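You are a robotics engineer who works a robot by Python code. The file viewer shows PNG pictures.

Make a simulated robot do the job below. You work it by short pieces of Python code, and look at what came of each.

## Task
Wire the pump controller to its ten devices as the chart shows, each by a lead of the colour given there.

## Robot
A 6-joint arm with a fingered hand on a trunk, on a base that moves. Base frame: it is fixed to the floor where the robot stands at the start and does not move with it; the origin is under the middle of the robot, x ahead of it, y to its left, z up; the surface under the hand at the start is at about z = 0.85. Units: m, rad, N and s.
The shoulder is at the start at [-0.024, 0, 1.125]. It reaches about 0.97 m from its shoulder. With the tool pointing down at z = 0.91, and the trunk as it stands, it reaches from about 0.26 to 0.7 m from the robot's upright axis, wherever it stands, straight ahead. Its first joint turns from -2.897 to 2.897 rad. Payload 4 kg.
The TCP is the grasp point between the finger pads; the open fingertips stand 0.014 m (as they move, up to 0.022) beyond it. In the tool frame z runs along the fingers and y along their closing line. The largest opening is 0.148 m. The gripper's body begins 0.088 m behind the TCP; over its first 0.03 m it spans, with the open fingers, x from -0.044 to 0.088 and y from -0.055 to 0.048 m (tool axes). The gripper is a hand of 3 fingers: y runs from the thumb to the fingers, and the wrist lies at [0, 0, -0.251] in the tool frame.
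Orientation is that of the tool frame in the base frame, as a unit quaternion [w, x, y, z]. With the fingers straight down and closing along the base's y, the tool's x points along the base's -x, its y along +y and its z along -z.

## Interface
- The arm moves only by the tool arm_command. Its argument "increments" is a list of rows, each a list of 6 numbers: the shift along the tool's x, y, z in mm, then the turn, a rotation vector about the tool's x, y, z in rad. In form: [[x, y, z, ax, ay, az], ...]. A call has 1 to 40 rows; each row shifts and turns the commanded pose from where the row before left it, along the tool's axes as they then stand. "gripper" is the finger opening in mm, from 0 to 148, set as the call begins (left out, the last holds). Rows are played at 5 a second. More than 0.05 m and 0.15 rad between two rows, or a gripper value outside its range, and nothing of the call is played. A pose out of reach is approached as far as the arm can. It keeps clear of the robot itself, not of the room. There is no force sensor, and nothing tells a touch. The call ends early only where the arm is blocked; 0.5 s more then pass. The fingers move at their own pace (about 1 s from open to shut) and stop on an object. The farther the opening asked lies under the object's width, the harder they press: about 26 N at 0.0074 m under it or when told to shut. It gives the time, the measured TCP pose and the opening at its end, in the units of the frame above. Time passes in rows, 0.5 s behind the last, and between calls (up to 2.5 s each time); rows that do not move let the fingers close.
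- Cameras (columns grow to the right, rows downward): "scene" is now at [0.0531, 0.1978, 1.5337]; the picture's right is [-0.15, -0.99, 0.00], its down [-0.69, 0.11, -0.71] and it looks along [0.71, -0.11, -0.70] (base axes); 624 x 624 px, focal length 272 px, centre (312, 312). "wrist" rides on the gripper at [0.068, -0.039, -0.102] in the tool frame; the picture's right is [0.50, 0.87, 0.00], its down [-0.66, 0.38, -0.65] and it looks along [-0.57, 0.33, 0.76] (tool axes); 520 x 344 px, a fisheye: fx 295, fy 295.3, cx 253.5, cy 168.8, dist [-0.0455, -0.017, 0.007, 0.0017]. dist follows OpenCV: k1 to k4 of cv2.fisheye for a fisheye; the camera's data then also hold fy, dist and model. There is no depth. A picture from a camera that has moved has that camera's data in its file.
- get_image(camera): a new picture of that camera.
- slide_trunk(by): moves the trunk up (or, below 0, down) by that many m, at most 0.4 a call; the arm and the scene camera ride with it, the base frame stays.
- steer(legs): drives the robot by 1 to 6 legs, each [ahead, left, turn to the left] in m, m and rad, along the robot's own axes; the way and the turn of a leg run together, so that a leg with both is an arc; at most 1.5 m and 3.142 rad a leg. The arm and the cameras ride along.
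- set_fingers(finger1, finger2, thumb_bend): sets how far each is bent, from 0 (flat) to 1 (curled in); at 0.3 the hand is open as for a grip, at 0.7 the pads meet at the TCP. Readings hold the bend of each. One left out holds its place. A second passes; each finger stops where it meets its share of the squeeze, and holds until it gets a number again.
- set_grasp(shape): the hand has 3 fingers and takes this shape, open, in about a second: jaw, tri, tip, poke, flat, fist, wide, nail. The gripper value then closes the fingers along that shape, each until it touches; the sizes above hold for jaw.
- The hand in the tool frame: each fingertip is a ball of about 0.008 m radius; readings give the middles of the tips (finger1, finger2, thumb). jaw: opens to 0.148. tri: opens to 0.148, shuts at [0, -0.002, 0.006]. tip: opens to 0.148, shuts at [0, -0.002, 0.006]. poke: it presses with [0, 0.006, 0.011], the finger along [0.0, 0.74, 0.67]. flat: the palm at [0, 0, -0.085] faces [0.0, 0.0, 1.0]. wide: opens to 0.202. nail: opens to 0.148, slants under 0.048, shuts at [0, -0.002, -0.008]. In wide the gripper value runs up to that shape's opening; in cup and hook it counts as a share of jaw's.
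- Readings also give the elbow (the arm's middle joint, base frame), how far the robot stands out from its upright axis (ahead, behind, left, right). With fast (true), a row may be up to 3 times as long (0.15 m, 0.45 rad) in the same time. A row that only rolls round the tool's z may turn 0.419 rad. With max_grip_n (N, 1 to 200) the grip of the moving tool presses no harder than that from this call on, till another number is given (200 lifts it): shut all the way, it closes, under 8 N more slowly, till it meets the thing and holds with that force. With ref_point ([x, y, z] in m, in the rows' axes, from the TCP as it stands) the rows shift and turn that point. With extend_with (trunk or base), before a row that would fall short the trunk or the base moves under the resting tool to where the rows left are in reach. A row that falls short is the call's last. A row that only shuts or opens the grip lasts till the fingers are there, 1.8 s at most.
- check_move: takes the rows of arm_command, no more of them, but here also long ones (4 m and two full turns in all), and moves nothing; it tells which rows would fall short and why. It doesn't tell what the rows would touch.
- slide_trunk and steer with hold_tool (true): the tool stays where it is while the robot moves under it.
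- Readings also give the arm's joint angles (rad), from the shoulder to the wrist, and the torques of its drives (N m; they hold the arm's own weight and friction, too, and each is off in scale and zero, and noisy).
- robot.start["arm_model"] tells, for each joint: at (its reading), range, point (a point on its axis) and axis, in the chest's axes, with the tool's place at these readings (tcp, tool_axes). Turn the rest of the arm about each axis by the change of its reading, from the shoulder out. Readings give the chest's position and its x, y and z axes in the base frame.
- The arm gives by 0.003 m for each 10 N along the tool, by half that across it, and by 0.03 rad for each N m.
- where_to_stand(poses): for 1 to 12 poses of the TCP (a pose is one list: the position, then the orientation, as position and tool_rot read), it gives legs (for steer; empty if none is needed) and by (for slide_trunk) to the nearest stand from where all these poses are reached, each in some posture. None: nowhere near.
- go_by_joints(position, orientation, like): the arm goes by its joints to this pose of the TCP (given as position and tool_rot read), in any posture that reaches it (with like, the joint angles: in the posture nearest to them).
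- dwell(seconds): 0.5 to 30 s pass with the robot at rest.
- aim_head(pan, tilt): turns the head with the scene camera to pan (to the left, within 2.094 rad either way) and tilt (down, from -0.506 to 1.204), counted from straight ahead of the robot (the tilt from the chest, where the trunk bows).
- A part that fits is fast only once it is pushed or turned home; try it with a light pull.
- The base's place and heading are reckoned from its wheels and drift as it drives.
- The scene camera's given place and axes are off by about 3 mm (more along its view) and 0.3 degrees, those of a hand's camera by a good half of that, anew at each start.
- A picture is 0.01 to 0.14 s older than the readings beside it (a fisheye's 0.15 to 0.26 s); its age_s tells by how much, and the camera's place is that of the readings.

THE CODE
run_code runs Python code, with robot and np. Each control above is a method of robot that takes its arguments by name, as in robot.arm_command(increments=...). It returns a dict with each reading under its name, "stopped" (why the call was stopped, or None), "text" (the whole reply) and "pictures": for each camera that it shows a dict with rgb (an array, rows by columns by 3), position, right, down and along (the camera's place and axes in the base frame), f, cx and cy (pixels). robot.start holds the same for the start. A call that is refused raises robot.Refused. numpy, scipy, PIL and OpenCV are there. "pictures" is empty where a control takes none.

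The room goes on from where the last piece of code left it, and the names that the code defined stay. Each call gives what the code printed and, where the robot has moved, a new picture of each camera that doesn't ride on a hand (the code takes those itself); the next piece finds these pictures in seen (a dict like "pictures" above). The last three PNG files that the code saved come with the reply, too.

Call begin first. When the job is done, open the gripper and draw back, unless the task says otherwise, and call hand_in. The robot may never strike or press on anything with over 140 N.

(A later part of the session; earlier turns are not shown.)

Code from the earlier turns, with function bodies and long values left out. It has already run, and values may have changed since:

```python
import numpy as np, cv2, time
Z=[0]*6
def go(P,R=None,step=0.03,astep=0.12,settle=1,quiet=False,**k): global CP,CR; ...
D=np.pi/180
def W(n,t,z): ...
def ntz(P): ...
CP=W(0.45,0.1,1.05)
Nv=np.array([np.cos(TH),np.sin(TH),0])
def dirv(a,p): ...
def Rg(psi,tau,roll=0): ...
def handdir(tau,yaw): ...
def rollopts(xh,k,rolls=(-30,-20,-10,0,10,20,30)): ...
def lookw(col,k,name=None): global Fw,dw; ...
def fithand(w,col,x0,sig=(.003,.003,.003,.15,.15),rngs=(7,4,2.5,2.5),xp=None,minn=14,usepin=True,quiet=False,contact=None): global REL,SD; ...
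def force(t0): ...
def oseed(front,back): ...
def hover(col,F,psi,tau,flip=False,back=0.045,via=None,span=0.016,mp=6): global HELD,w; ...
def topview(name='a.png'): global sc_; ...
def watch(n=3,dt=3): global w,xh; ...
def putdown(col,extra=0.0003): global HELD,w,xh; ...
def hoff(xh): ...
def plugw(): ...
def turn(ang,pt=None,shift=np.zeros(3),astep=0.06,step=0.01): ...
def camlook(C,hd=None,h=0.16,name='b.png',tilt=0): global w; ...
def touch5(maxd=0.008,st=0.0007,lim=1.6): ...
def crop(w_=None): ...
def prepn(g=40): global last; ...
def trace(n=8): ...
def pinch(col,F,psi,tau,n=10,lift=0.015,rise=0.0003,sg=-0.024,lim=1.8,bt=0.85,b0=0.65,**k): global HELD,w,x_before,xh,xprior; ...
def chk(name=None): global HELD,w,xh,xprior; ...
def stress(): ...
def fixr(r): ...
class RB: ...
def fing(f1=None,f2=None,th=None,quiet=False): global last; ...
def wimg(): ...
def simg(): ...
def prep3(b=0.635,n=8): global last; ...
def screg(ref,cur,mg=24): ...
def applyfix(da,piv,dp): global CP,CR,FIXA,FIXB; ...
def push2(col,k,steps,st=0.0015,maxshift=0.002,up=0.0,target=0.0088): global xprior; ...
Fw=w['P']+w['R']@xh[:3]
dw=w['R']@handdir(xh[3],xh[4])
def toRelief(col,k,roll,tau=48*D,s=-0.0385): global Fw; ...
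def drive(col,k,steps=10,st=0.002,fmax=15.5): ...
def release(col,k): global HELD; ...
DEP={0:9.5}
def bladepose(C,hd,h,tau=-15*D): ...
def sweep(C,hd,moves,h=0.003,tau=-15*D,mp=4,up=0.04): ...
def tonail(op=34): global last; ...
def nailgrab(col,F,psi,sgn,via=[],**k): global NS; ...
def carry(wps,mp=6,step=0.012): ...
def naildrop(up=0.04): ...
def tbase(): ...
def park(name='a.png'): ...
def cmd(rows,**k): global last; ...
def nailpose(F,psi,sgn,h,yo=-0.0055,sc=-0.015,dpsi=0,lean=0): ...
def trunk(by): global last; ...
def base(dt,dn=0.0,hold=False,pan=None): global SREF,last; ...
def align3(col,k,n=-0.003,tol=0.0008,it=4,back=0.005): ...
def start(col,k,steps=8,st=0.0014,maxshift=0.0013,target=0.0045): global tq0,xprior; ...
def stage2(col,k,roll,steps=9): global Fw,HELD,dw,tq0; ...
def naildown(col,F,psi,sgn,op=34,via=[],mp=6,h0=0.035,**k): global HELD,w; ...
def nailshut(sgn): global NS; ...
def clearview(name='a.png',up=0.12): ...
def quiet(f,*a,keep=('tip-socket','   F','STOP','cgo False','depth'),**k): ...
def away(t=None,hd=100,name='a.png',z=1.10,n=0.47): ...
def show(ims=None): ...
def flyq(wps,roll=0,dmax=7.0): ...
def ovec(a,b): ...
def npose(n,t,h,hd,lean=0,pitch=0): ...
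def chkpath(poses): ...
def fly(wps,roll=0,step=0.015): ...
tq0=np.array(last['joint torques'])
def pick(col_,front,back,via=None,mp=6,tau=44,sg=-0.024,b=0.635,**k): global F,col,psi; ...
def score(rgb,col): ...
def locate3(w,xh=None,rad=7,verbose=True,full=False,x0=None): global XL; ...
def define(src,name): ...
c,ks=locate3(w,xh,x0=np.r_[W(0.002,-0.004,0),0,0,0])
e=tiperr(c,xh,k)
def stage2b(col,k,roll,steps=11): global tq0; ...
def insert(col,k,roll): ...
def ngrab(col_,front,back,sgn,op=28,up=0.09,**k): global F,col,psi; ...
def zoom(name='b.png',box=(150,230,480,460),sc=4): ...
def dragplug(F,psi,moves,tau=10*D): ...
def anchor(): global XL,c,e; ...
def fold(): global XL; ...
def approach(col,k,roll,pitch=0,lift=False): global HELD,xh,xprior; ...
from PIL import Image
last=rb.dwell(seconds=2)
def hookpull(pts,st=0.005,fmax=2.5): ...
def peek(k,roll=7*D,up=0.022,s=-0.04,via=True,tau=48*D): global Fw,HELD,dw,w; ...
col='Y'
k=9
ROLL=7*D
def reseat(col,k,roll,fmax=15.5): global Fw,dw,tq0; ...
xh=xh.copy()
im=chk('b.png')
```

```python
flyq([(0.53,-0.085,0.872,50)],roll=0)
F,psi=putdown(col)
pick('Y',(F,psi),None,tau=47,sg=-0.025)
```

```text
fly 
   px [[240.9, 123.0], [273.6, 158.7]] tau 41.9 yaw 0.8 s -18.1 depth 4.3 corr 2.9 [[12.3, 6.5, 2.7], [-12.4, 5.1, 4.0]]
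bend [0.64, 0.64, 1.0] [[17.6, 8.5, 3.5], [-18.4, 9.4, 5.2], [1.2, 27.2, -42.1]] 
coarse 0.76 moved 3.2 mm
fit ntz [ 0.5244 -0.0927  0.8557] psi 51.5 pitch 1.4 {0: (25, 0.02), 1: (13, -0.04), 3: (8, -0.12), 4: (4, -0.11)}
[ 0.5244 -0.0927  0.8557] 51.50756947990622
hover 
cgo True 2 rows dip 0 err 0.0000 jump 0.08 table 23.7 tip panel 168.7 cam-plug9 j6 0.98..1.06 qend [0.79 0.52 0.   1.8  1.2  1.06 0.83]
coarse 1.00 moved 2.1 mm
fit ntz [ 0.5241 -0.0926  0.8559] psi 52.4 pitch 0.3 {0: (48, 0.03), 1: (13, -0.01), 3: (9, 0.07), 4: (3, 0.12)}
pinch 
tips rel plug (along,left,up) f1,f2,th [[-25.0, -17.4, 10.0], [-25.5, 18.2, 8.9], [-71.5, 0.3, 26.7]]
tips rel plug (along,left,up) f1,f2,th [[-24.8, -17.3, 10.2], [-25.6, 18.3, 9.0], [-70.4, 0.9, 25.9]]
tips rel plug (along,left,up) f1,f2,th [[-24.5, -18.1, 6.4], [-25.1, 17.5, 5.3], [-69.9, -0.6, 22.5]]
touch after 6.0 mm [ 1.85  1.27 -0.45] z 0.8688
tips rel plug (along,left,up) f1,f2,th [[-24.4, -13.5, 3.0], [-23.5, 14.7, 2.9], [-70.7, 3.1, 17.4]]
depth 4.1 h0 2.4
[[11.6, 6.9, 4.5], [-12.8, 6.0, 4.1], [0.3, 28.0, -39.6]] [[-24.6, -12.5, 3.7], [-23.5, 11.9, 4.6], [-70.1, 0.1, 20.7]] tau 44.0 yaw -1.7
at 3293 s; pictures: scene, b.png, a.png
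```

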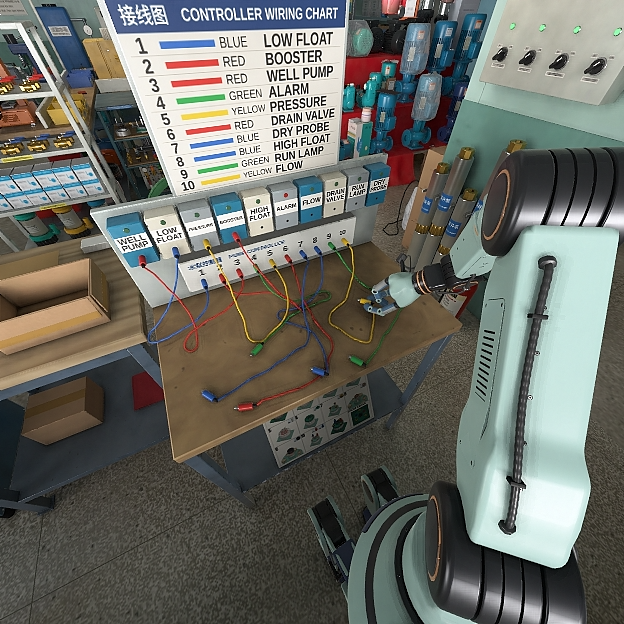

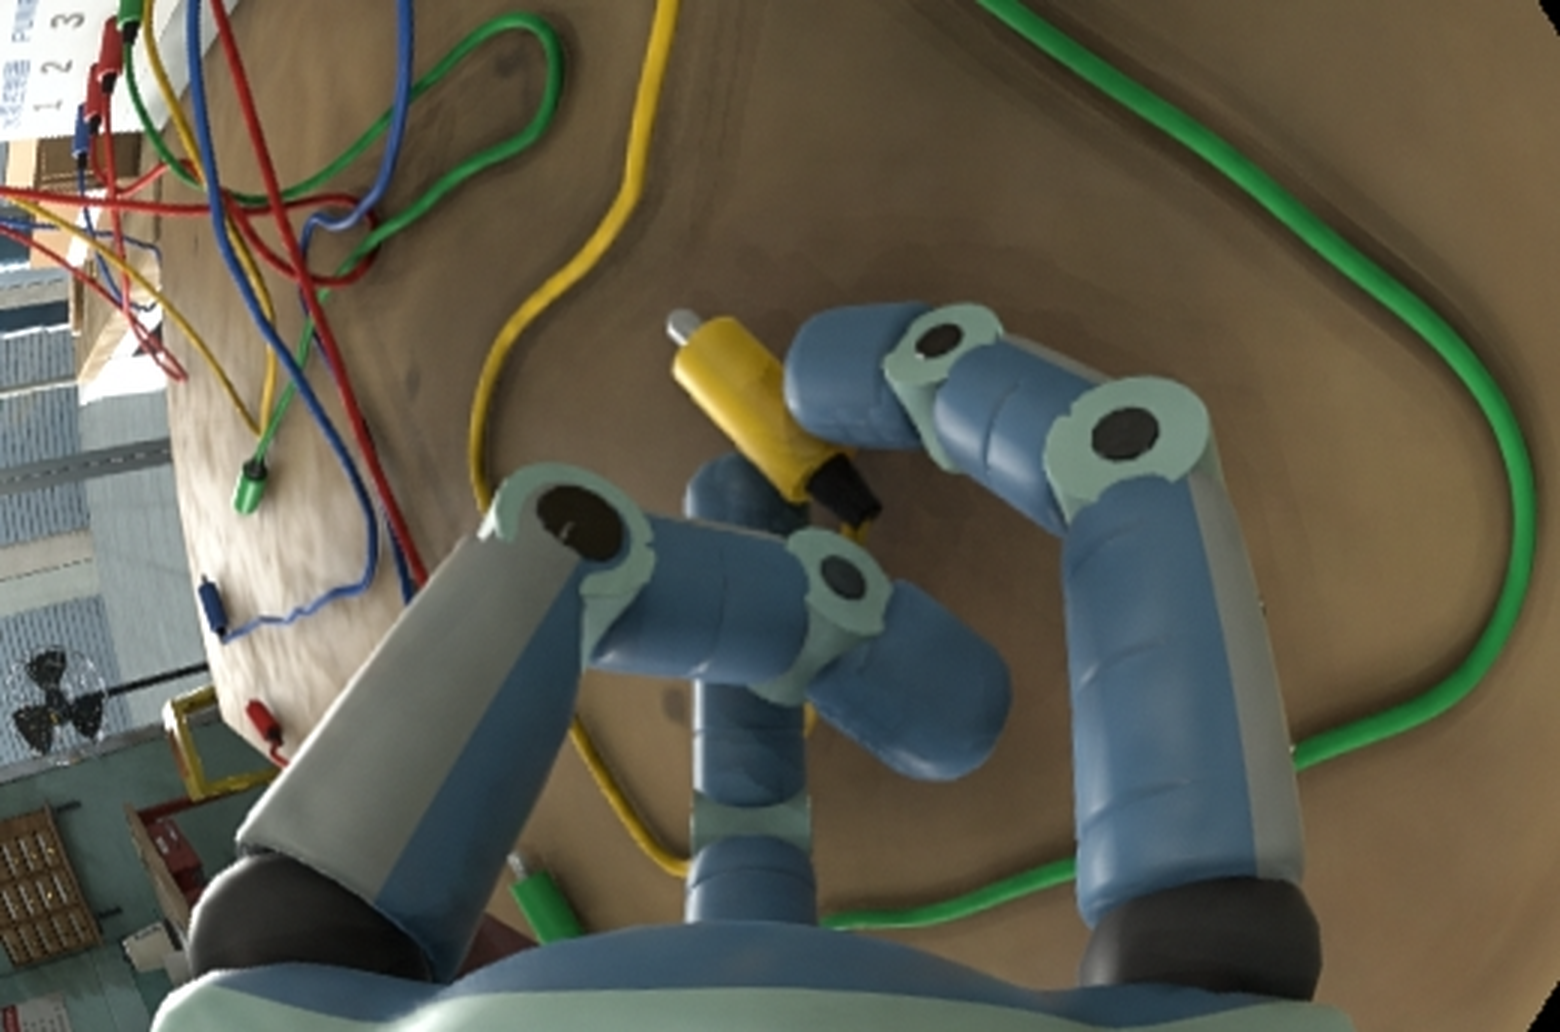

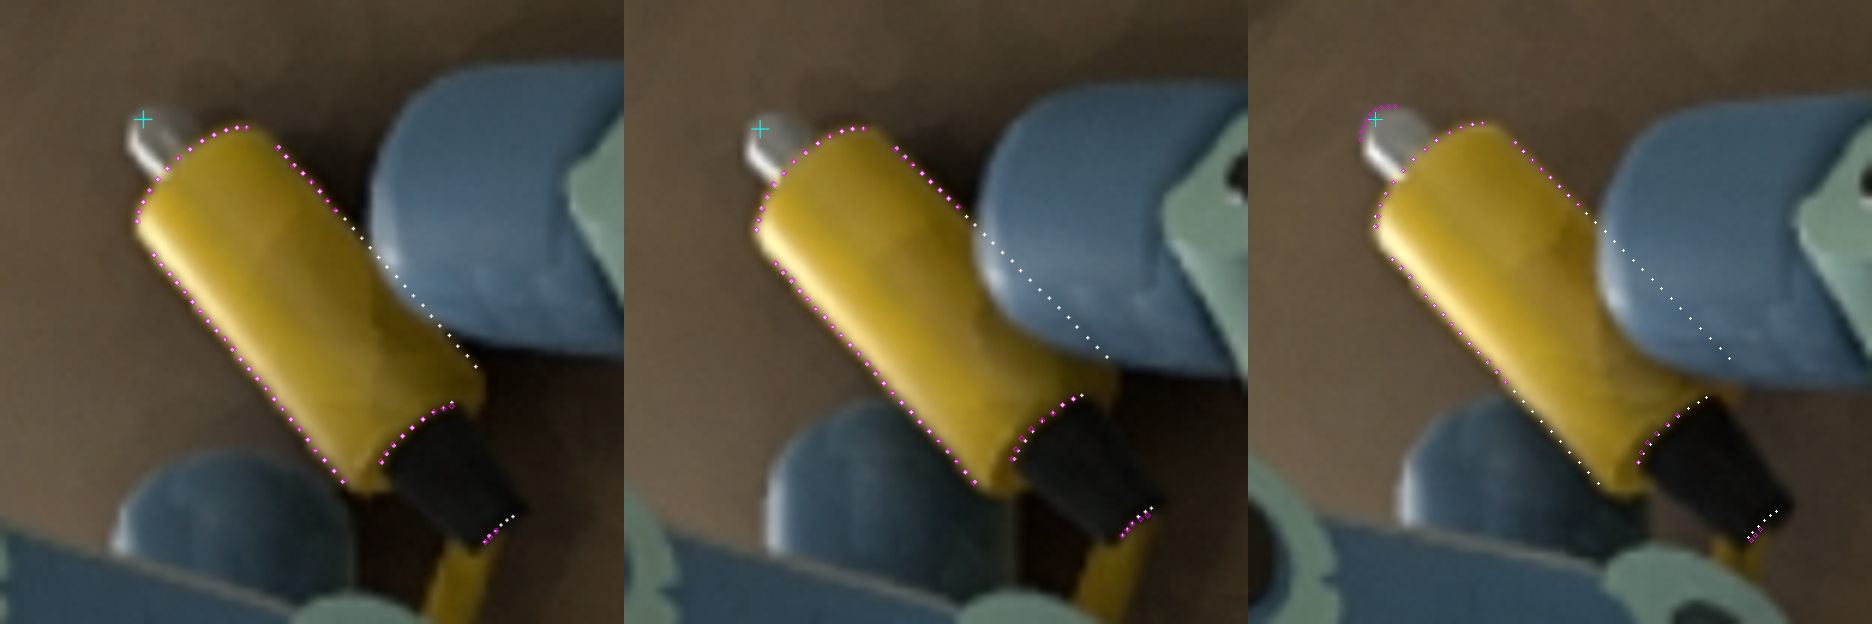

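```python
k=16
rollopts(xh,k,(0,5,10,15,20))
ROLL=12*D
flyq([(0.545,-0.08,0.92,40,8),(0.58,-0.06,0.99,25,14),(0.64,-0.04,1.04,13,10)],roll=ROLL);show()
```

```text
16 0: j5 0.46 j6 0.44/0.39 j7 2.58 e0.000
   5: j5 0.62 j6 0.49/0.46 j7 2.49 e0.000
   10: j5 0.74 j6 0.56/0.53 j7 2.43 e0.000
   15: j5 0.84 j6 0.62/0.60 j7 2.38 e0.000
   20: j5 0.93 j6 0.69/0.67 j7 2.36 e0.000
fly 
   px [[236.8, 116.9], [267.8, 149.1]] tau 48.1 yaw -4.2 s -22.7 depth 2.1 corr 4.0 [[11.6, 6.9, 4.5], [-12.8, 6.0, 4.1]]
at 3297 s; pictures: scene, b.png
```

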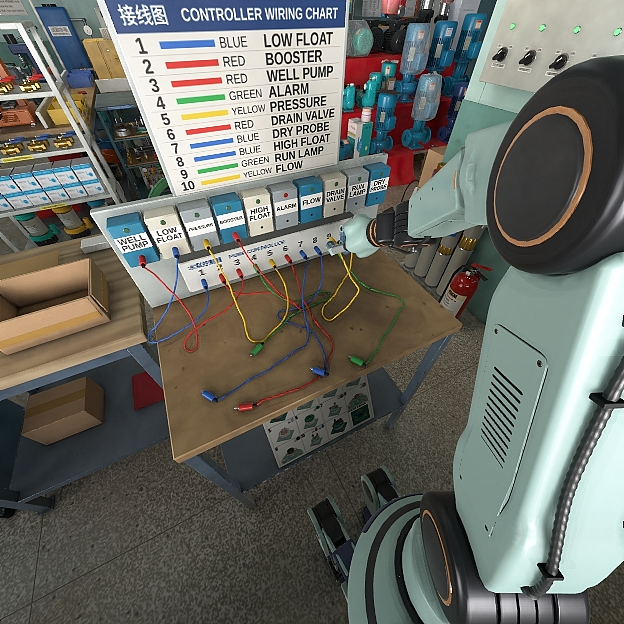

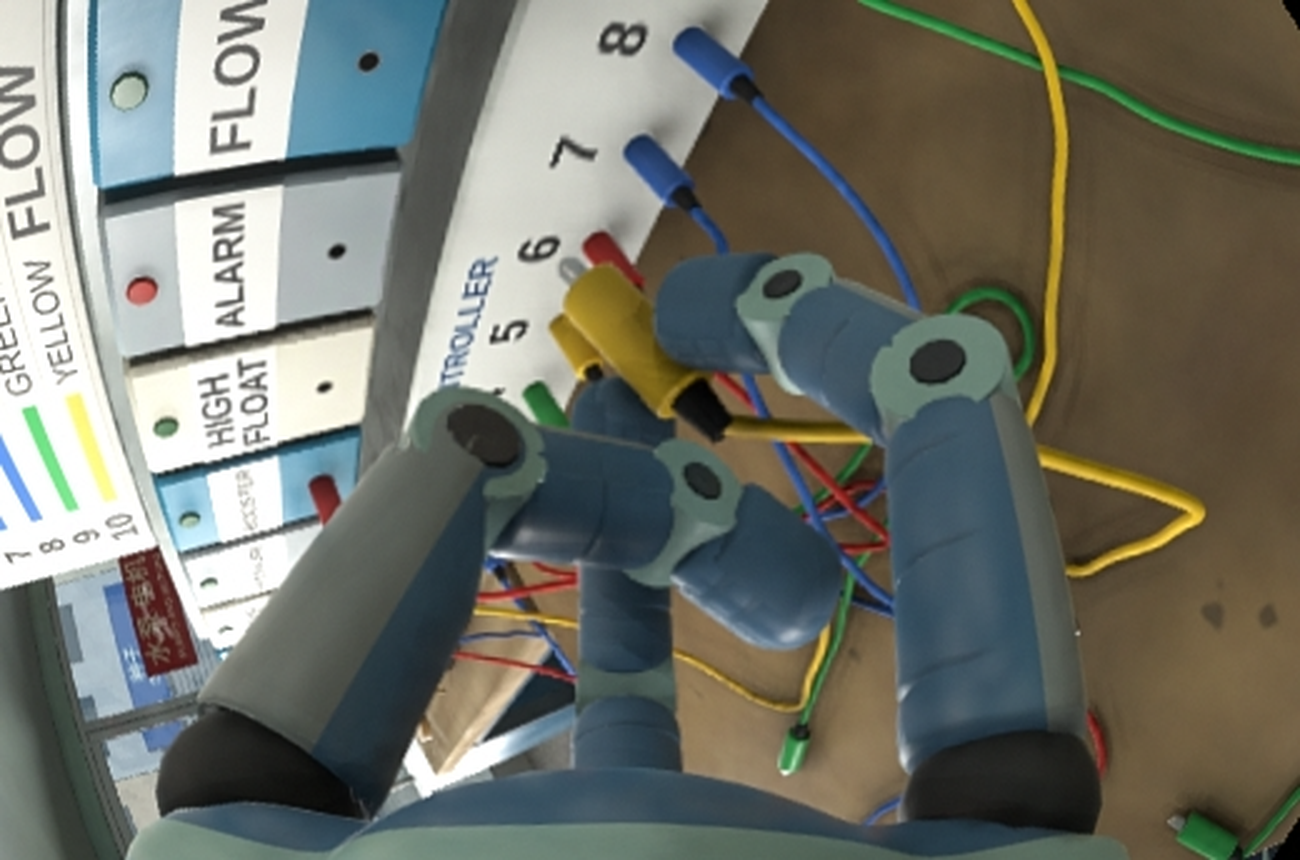

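```python
YB=1.0;ROLL=8*D
flyq([(0.685,-0.0344,1.05,11.5,3)],roll=ROLL)
show(quiet(approach,col,k,ROLL))
```

```text
fly 
   px [[236.4, 116.3], [267.4, 149.2]] tau 46.1 yaw -2.4 s -23.4 depth 3.4 corr 4.0 [[11.6, 6.9, 4.5], [-12.8, 6.0, 4.1]]
approach 
[-27.3   3.2  -3.1] axis yaw -0.3 pitch 0.1 | [-23.9, -11.6, 2.5 tau 46.2 yaw -2.3
[-13.7  -0.5  -0.3] axis yaw -0.1 pitch 0.4 | [-23.7, -11.3, 2.2 tau 46.0 yaw -2.5
at 3301 s; pictures: scene, a.png, b.png
```

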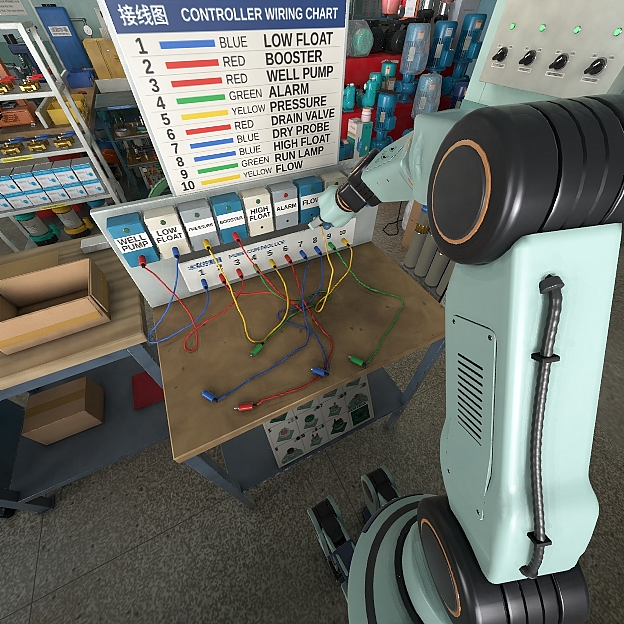

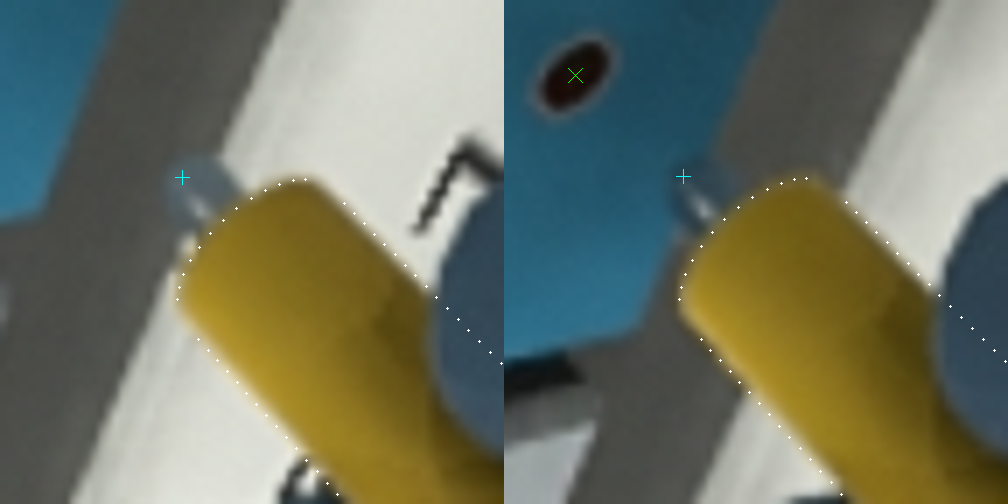

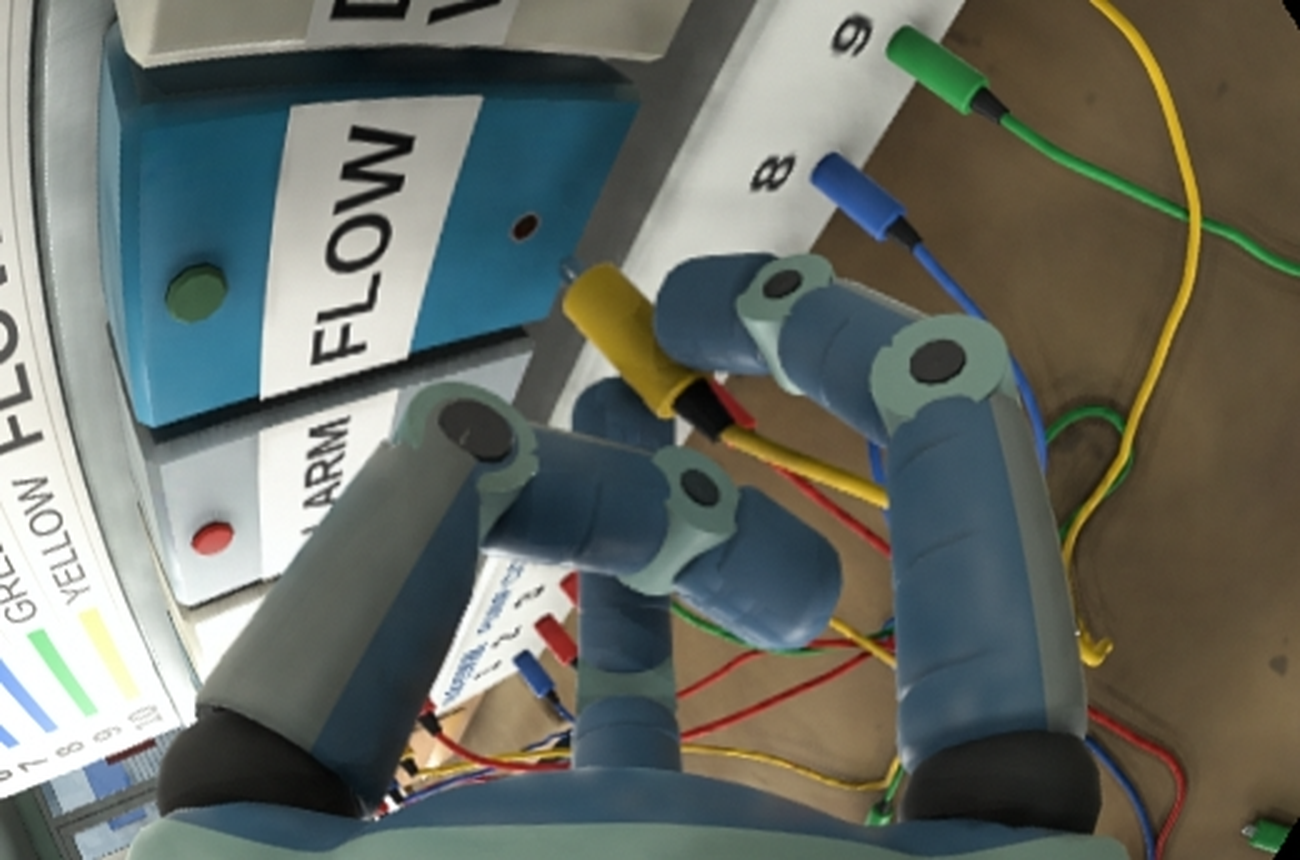

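```python
insert(col,k,ROLL)
away(0.16,hd=110,name='c.png',z=1.14)
```

```text
align3 
[-3.9 -1.9  2. ] axis yaw 1.4 pitch -1.0 | [-22.9, -10.1, 0.4 tau 47.5 yaw -3.6
[-2.1  0.6 -0.9] axis yaw 0.3 pitch 0.1 | [-23.7, -11.1, 1.9 tau 46.3 yaw -2.8
[-3.4  0.5 -0.1] axis yaw 0.0 pitch 0.5 | [-23.8, -11.3, 2.3 tau 45.9 yaw -2.5
start 
[-2.8 -0.1 -0.2] axis yaw 0.5 pitch -0.0 | [-23.7, -11.0, 1.9 tau 46.4 yaw -2.9   F [-0.2 -0.1  0.1] s -22.9
[-1.6  0.2 -0.1] axis yaw 0.2 pitch 0.3 | [-23.7, -11.2, 2.1 tau 46.1 yaw -2.6   F [-0.4 -0.2  0.4] s -23.0
[-0.5 -1.   1.6] axis yaw -1.5 pitch 3.8 | [-23.4, -11.5, 2.6 tau 42.4 yaw -1.5   F [ 0.8 -0.1  0.2] s -22.9
[-0.5 -1.   1.8] axis yaw -1.0 pitch 2.7 | [-22.8, -10.9, 1.9 tau 43.5 yaw -1.7   F [ 0.7 -0.1  0.6] s -22.3
[ 0.8 -1.   1.8] axis yaw -1.3 pitch 4.4 | [-23.7, -13.2, 3.5 tau 41.8 yaw -1.8   F [ 3.2 -0.3  0.1] s -23.1
[ 1.2 -1.3  1.9] axis yaw -1.3 pitch 4.8 | [-22.7, -13.1, 3.9 tau 41.4 yaw -1.8   F [ 4.  -0.2  0.3] s -22.2
[ 1.4 -1.2  1.8] axis yaw -1.4 pitch 4.9 | [-22.5, -13.2, 4.4 tau 41.2 yaw -1.7   F [ 4.7 -0.3  0.7] s -21.9
[ 2.1 -1.1  1.7] axis yaw -3.9 pitch 5.6 | [-21.2, -12.3, 4.9 tau 40.2 yaw 0.7   F [ 4.8 -0.2  0.2] s -21.1
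[ 2.2 -1.2  1.8] axis yaw -4.1 pitch 6.2 | [-19.6, -12.3, 5.4 tau 39.5 yaw 0.9   F [ 4.  -0.2 -0.2] s -19.6
stage2 
[ 2.5 -0.8  1.5] axis yaw -4.6 pitch 7.1 | [-26.6, -23.3, 3.6 tau 38.8 yaw 1.2
[ 2.  -0.9  1.2] axis yaw -3.6 pitch 5.4 | [-40.7, -21.6, -5.4 tau 42.3 yaw 2.7
[ 2.2 -0.8  1.1] axis yaw -3.6 pitch 5.3 | [-40.8, -21.7, -4.5 tau 42.2 yaw 2.6
[3.5 0.1 0.1] axis yaw -4.6 pitch 2.0 | [-37.5, -10.2, -1.2 tau 45.3 yaw 4.1
[ 4.3  0.7 -0.7] axis yaw 0.9 pitch -7.4 | [-35.4, -5.6, -7.4 tau 55.3 yaw -0.1   F [2.1 0.4 1.7]
Traceback (most recent call last):
  File "code324", line 1, in <module>
    insert(col,k,ROLL)
    ~~~~~~^^^^^^^^^^^^
  File "code248", line 7, in insert
    if e[0]+1.2*e[2]<0.0087: raise RuntimeError('not home')
                             ^^^^^^^^^^^^^^^^^^^^^^^^^^^^^^
RuntimeError: not home
at 3321 s; pictures: scene, a.png, b.png
```

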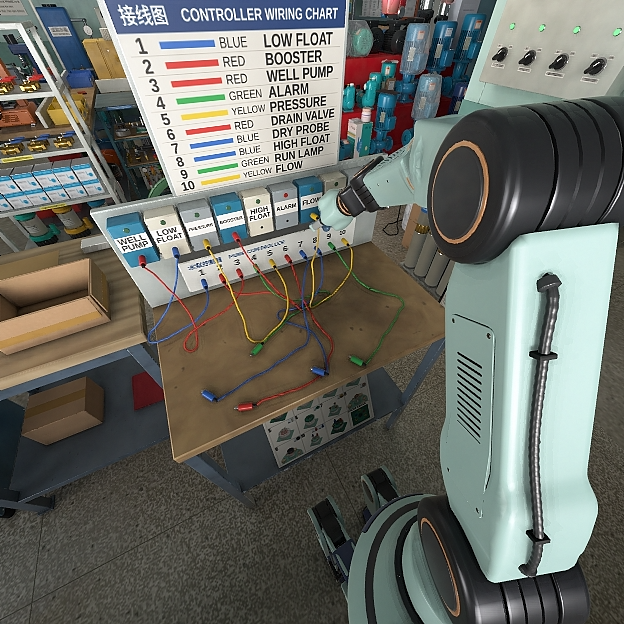

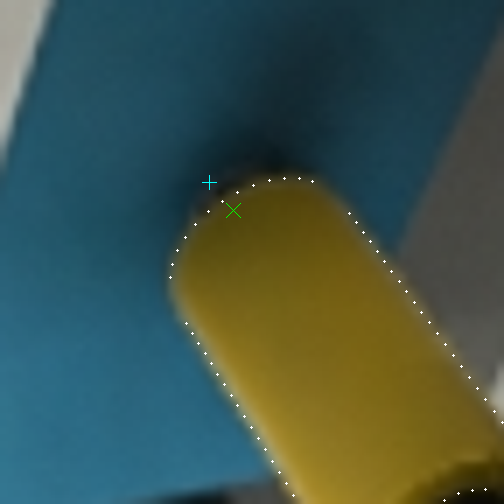

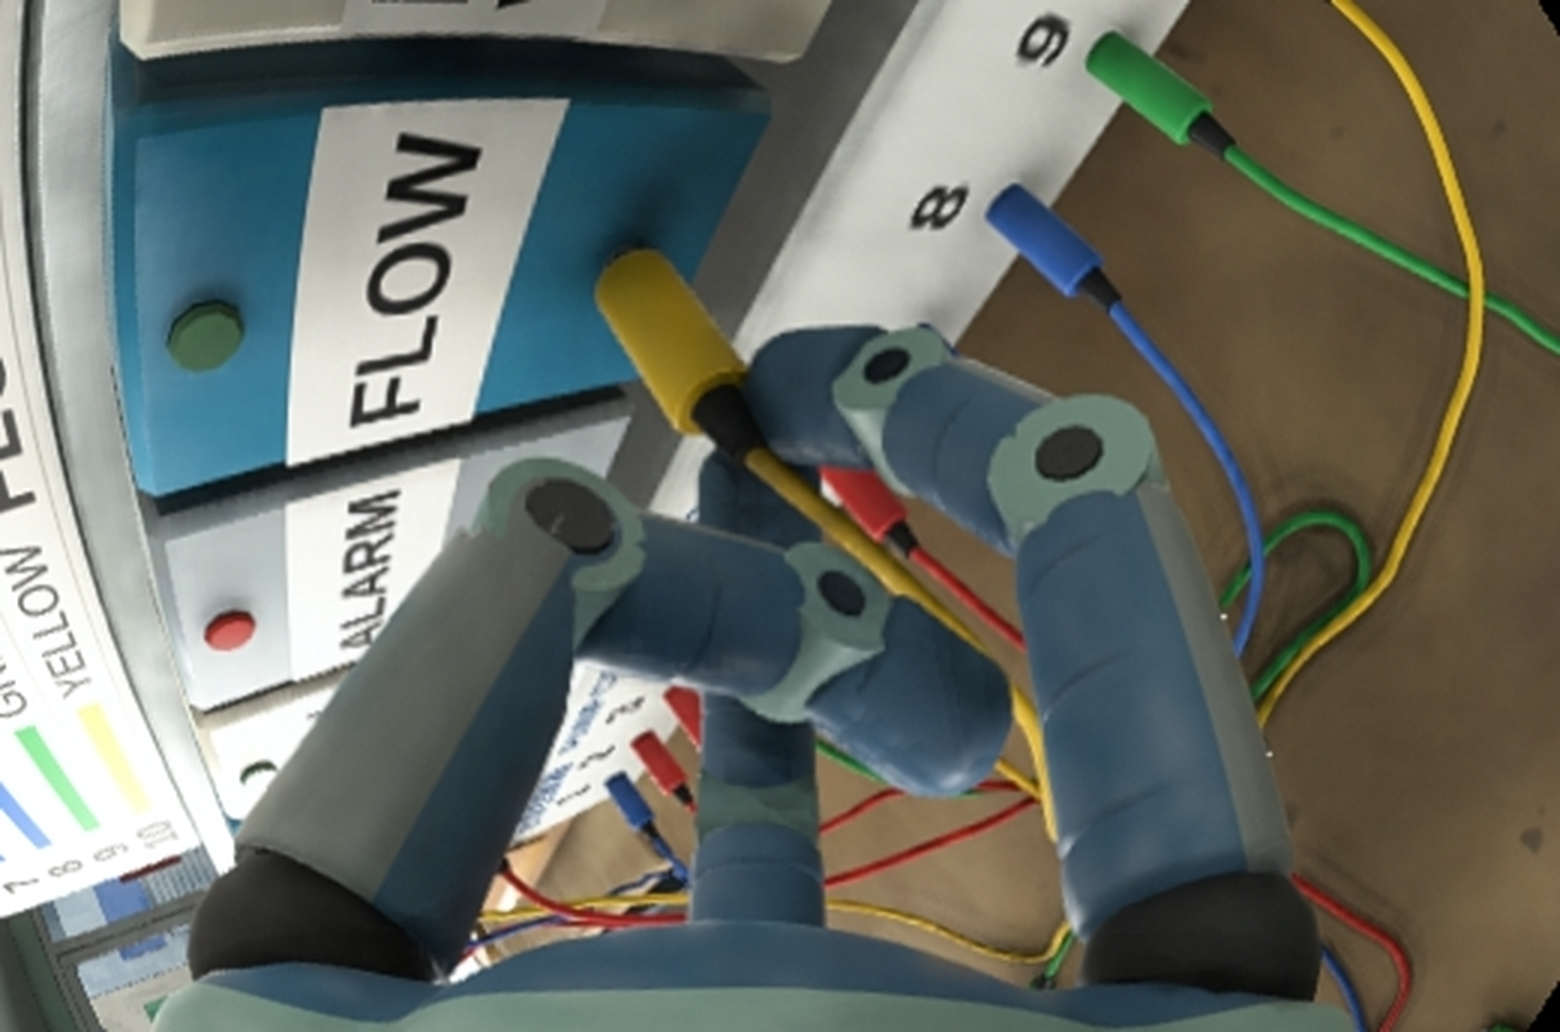

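```python
fing(0.615,0.615,None,quiet=True);go(CP-0.005*Nv,step=0.003,settle=2,quiet=True);im=quiet(lookw,col,k);im=quiet(lookw,col,k);show([im])
```

```text
lookw 
[3.3 0.  0.1] axis yaw 1.6 pitch -5.6 | [-43.6, -18.7, -13.6 tau 53.7 yaw -0.9
lookw 
[ 3.1 -0.1  0.3] axis yaw 1.6 pitch -5.6 | [-43.4, -18.6, -13.7 tau 53.7 yaw -0.9
at 3324 s; pictures: scene, a.png, b.png
```

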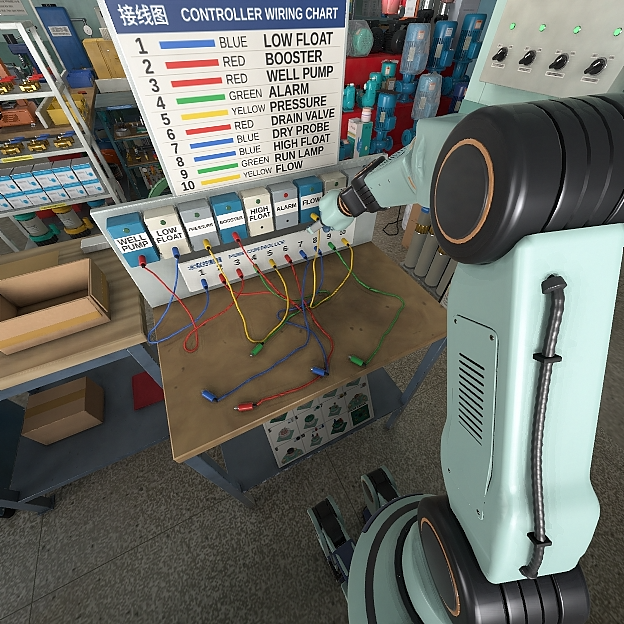

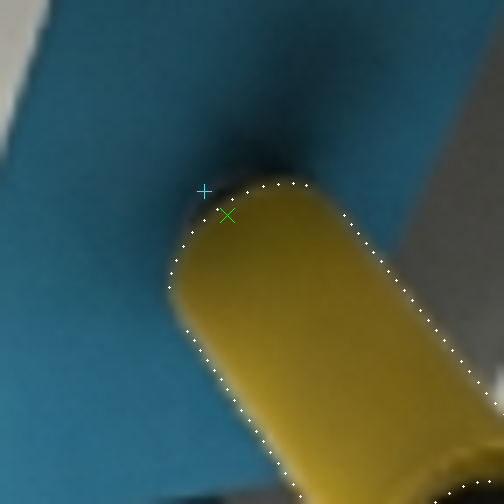

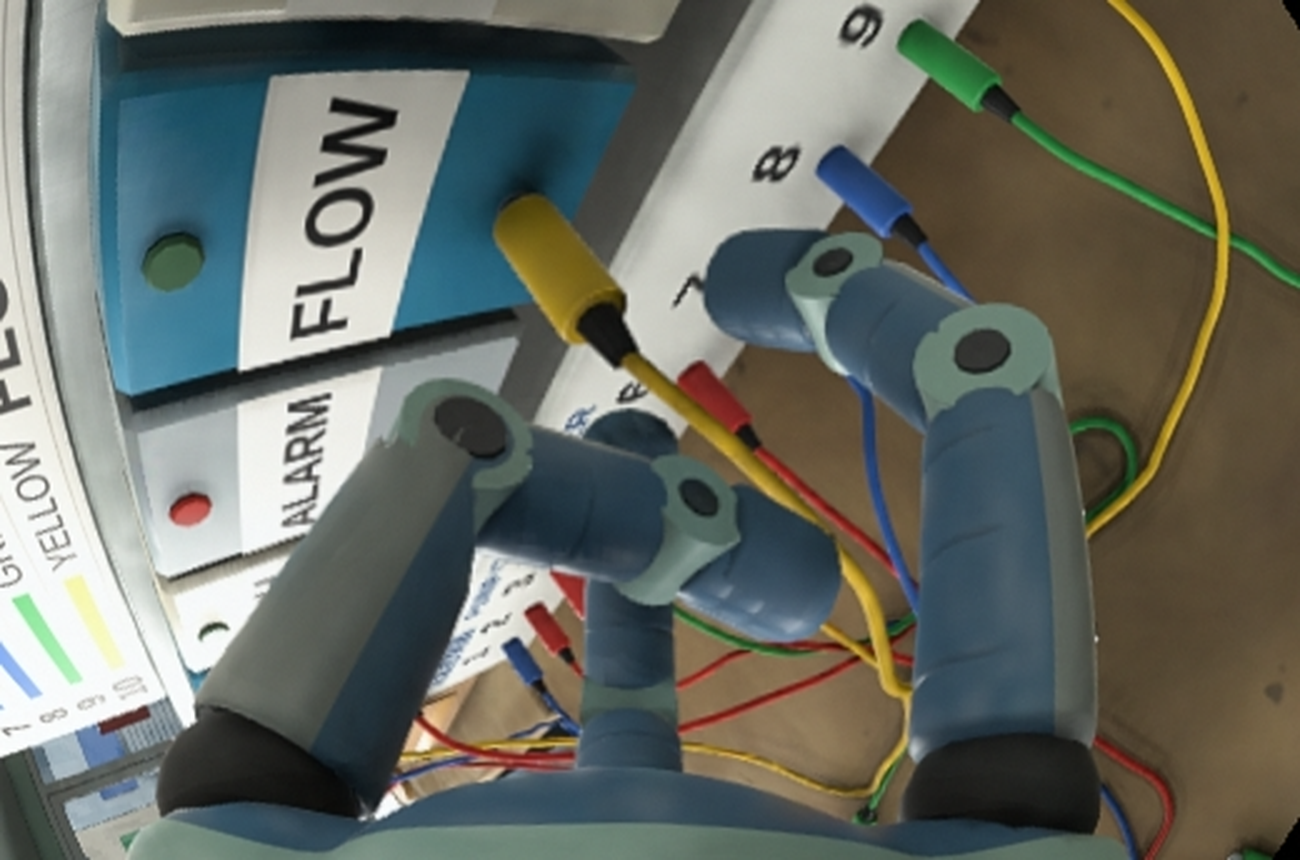

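```python
quiet(stage2b,col,k,ROLL,steps=12)
```

```text
stage2b 
[3.5 0.  0.2] axis yaw 1.0 pitch -5.0 | [-41.1, -21.7, -3.8 tau 52.9 yaw -0.4
[ 3.6  0.1 -0.1] axis yaw 1.1 pitch -8.2 | [-36.4, -10.1, -0.2 tau 56.1 yaw -0.0
[ 2.8 -1.   1.2] axis yaw 1.8 pitch -6.5 | [-35.5, -10.8, -0.1 tau 54.6 yaw -1.0   F [ 4.4 -0.9  0.5]
[ 2.4 -1.2  1.4] axis yaw -0.8 pitch -6.2 | [-35.1, -10.3, -0.8 tau 54.1 yaw 1.4   F [ 6.7  0.7 -0.3]
[ 3.2 -0.9  1.2] axis yaw -1.7 pitch -4.9 | [-35.3, -9.6, 0.6 tau 52.4 yaw 2.2   F [11.4  0.  -1.2]
[ 3.2 -1.1  1.4] axis yaw -1.4 pitch -4.6 | [-34.6, -9.3, -2.9 tau 52.1 yaw 1.9   F [11.1 -0.3  0.3]
[ 4.  -1.5  1.9] axis yaw -2.0 pitch -1.8 | [-34.2, -10.1, -1.5 tau 49.2 yaw 2.1   F [12.8 -0.3  0.6]
[ 7.9 -1.1  1.1] axis yaw -1.9 pitch -2.1 | [-33.9, -9.3, -0.9 tau 49.6 yaw 1.9   F [10.1  0.1  0.4]
[ 8.  -1.2  1.3] axis yaw -1.5 pitch -1.5 | [-33.8, -9.9, -1.6 tau 48.9 yaw 1.6   F [12.5  0.1  2.2]
[ 8.2 -1.1  1.3] axis yaw -1.5 pitch -0.7 | [-34.2, -8.9, -1.2 tau 48.3 yaw 1.6   F [14.4 -0.1  2.1]
[ 7.9 -1.3  1.7] axis yaw -0.6 pitch 0.1 | [-34.6, -8.5, -2.0 tau 47.6 yaw 0.6   F [18.2  0.5  1.9]
at 3337 s; pictures: scene, a.png, b.png
```

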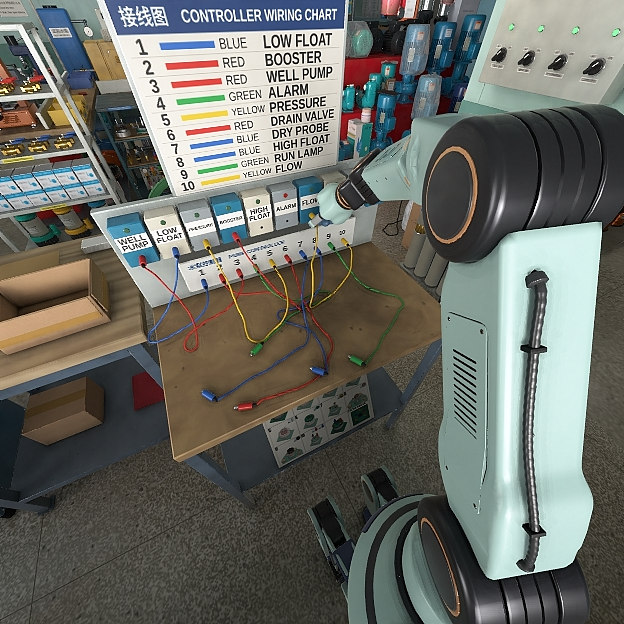

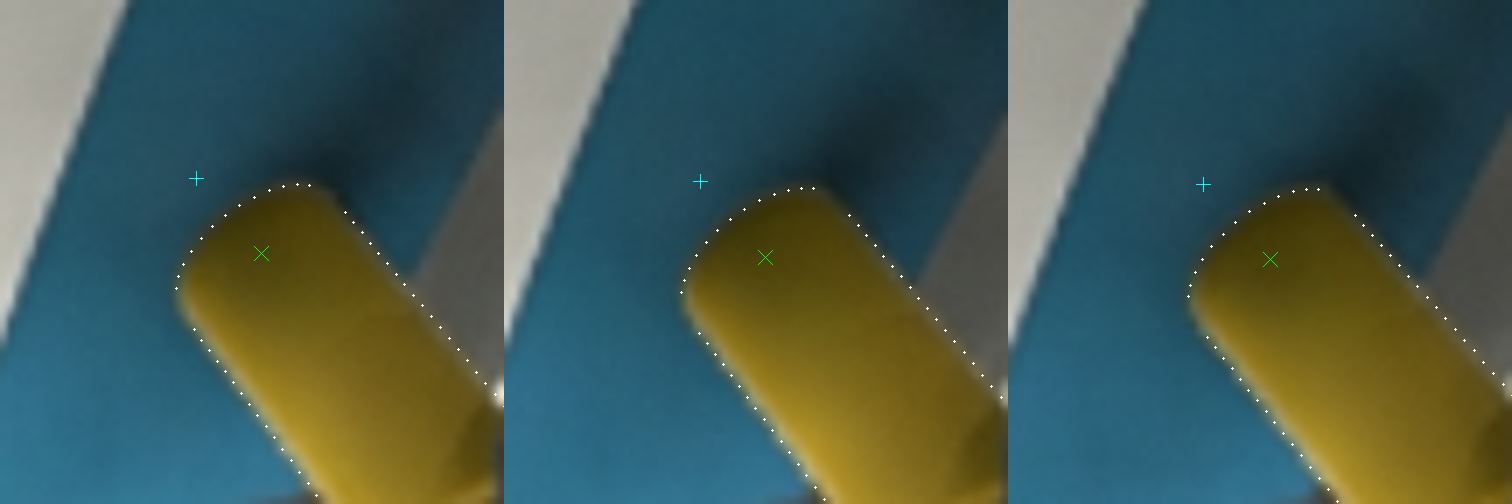

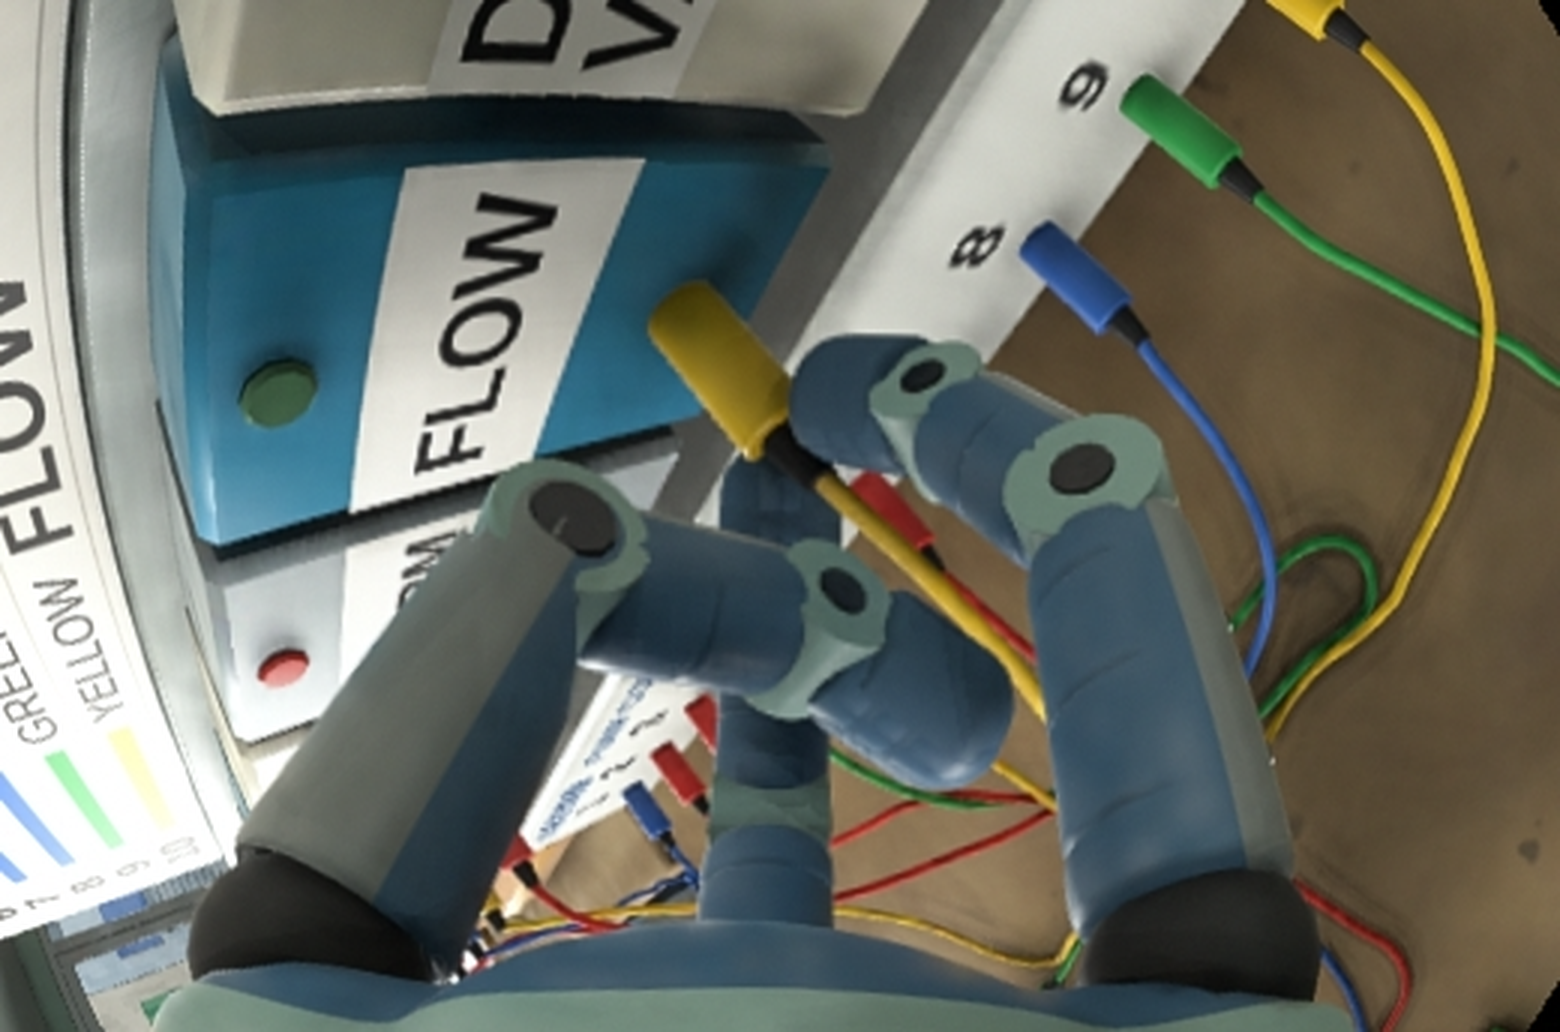

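```python
im=quiet(release,col,k);DEP[k]=round((e[0]+1.2*e[2])*1000,1);show([im]);print(DEP[k])
away(0.16,hd=110,name='c.png',z=1.14)
```

```text
release 
[ 8.1 -1.   1.2] axis yaw -0.0 pitch -0.5 | [-36.1, -22.4, -3.9 tau 48.5 yaw 0.1
9.6
cgo True 19 rows dip 0 err 0.0000 jump 0.09 table 242.1 tip panel 46.6 tip-plug16 j6 0.56..1.49 qend [0.06 0.07 0.   1.47 0.35 1.49 1.32]
at ntz [0.4676 0.1593 1.1322] err [-2.2 -1.2 -7.8] [ 1.5 -1.4  0.5] j [0.056, 0.065, 0.0, 1.508, 0.354, 1.464, 1.312]
at 3345 s; pictures: scene, a.png, b.png, c.png
```

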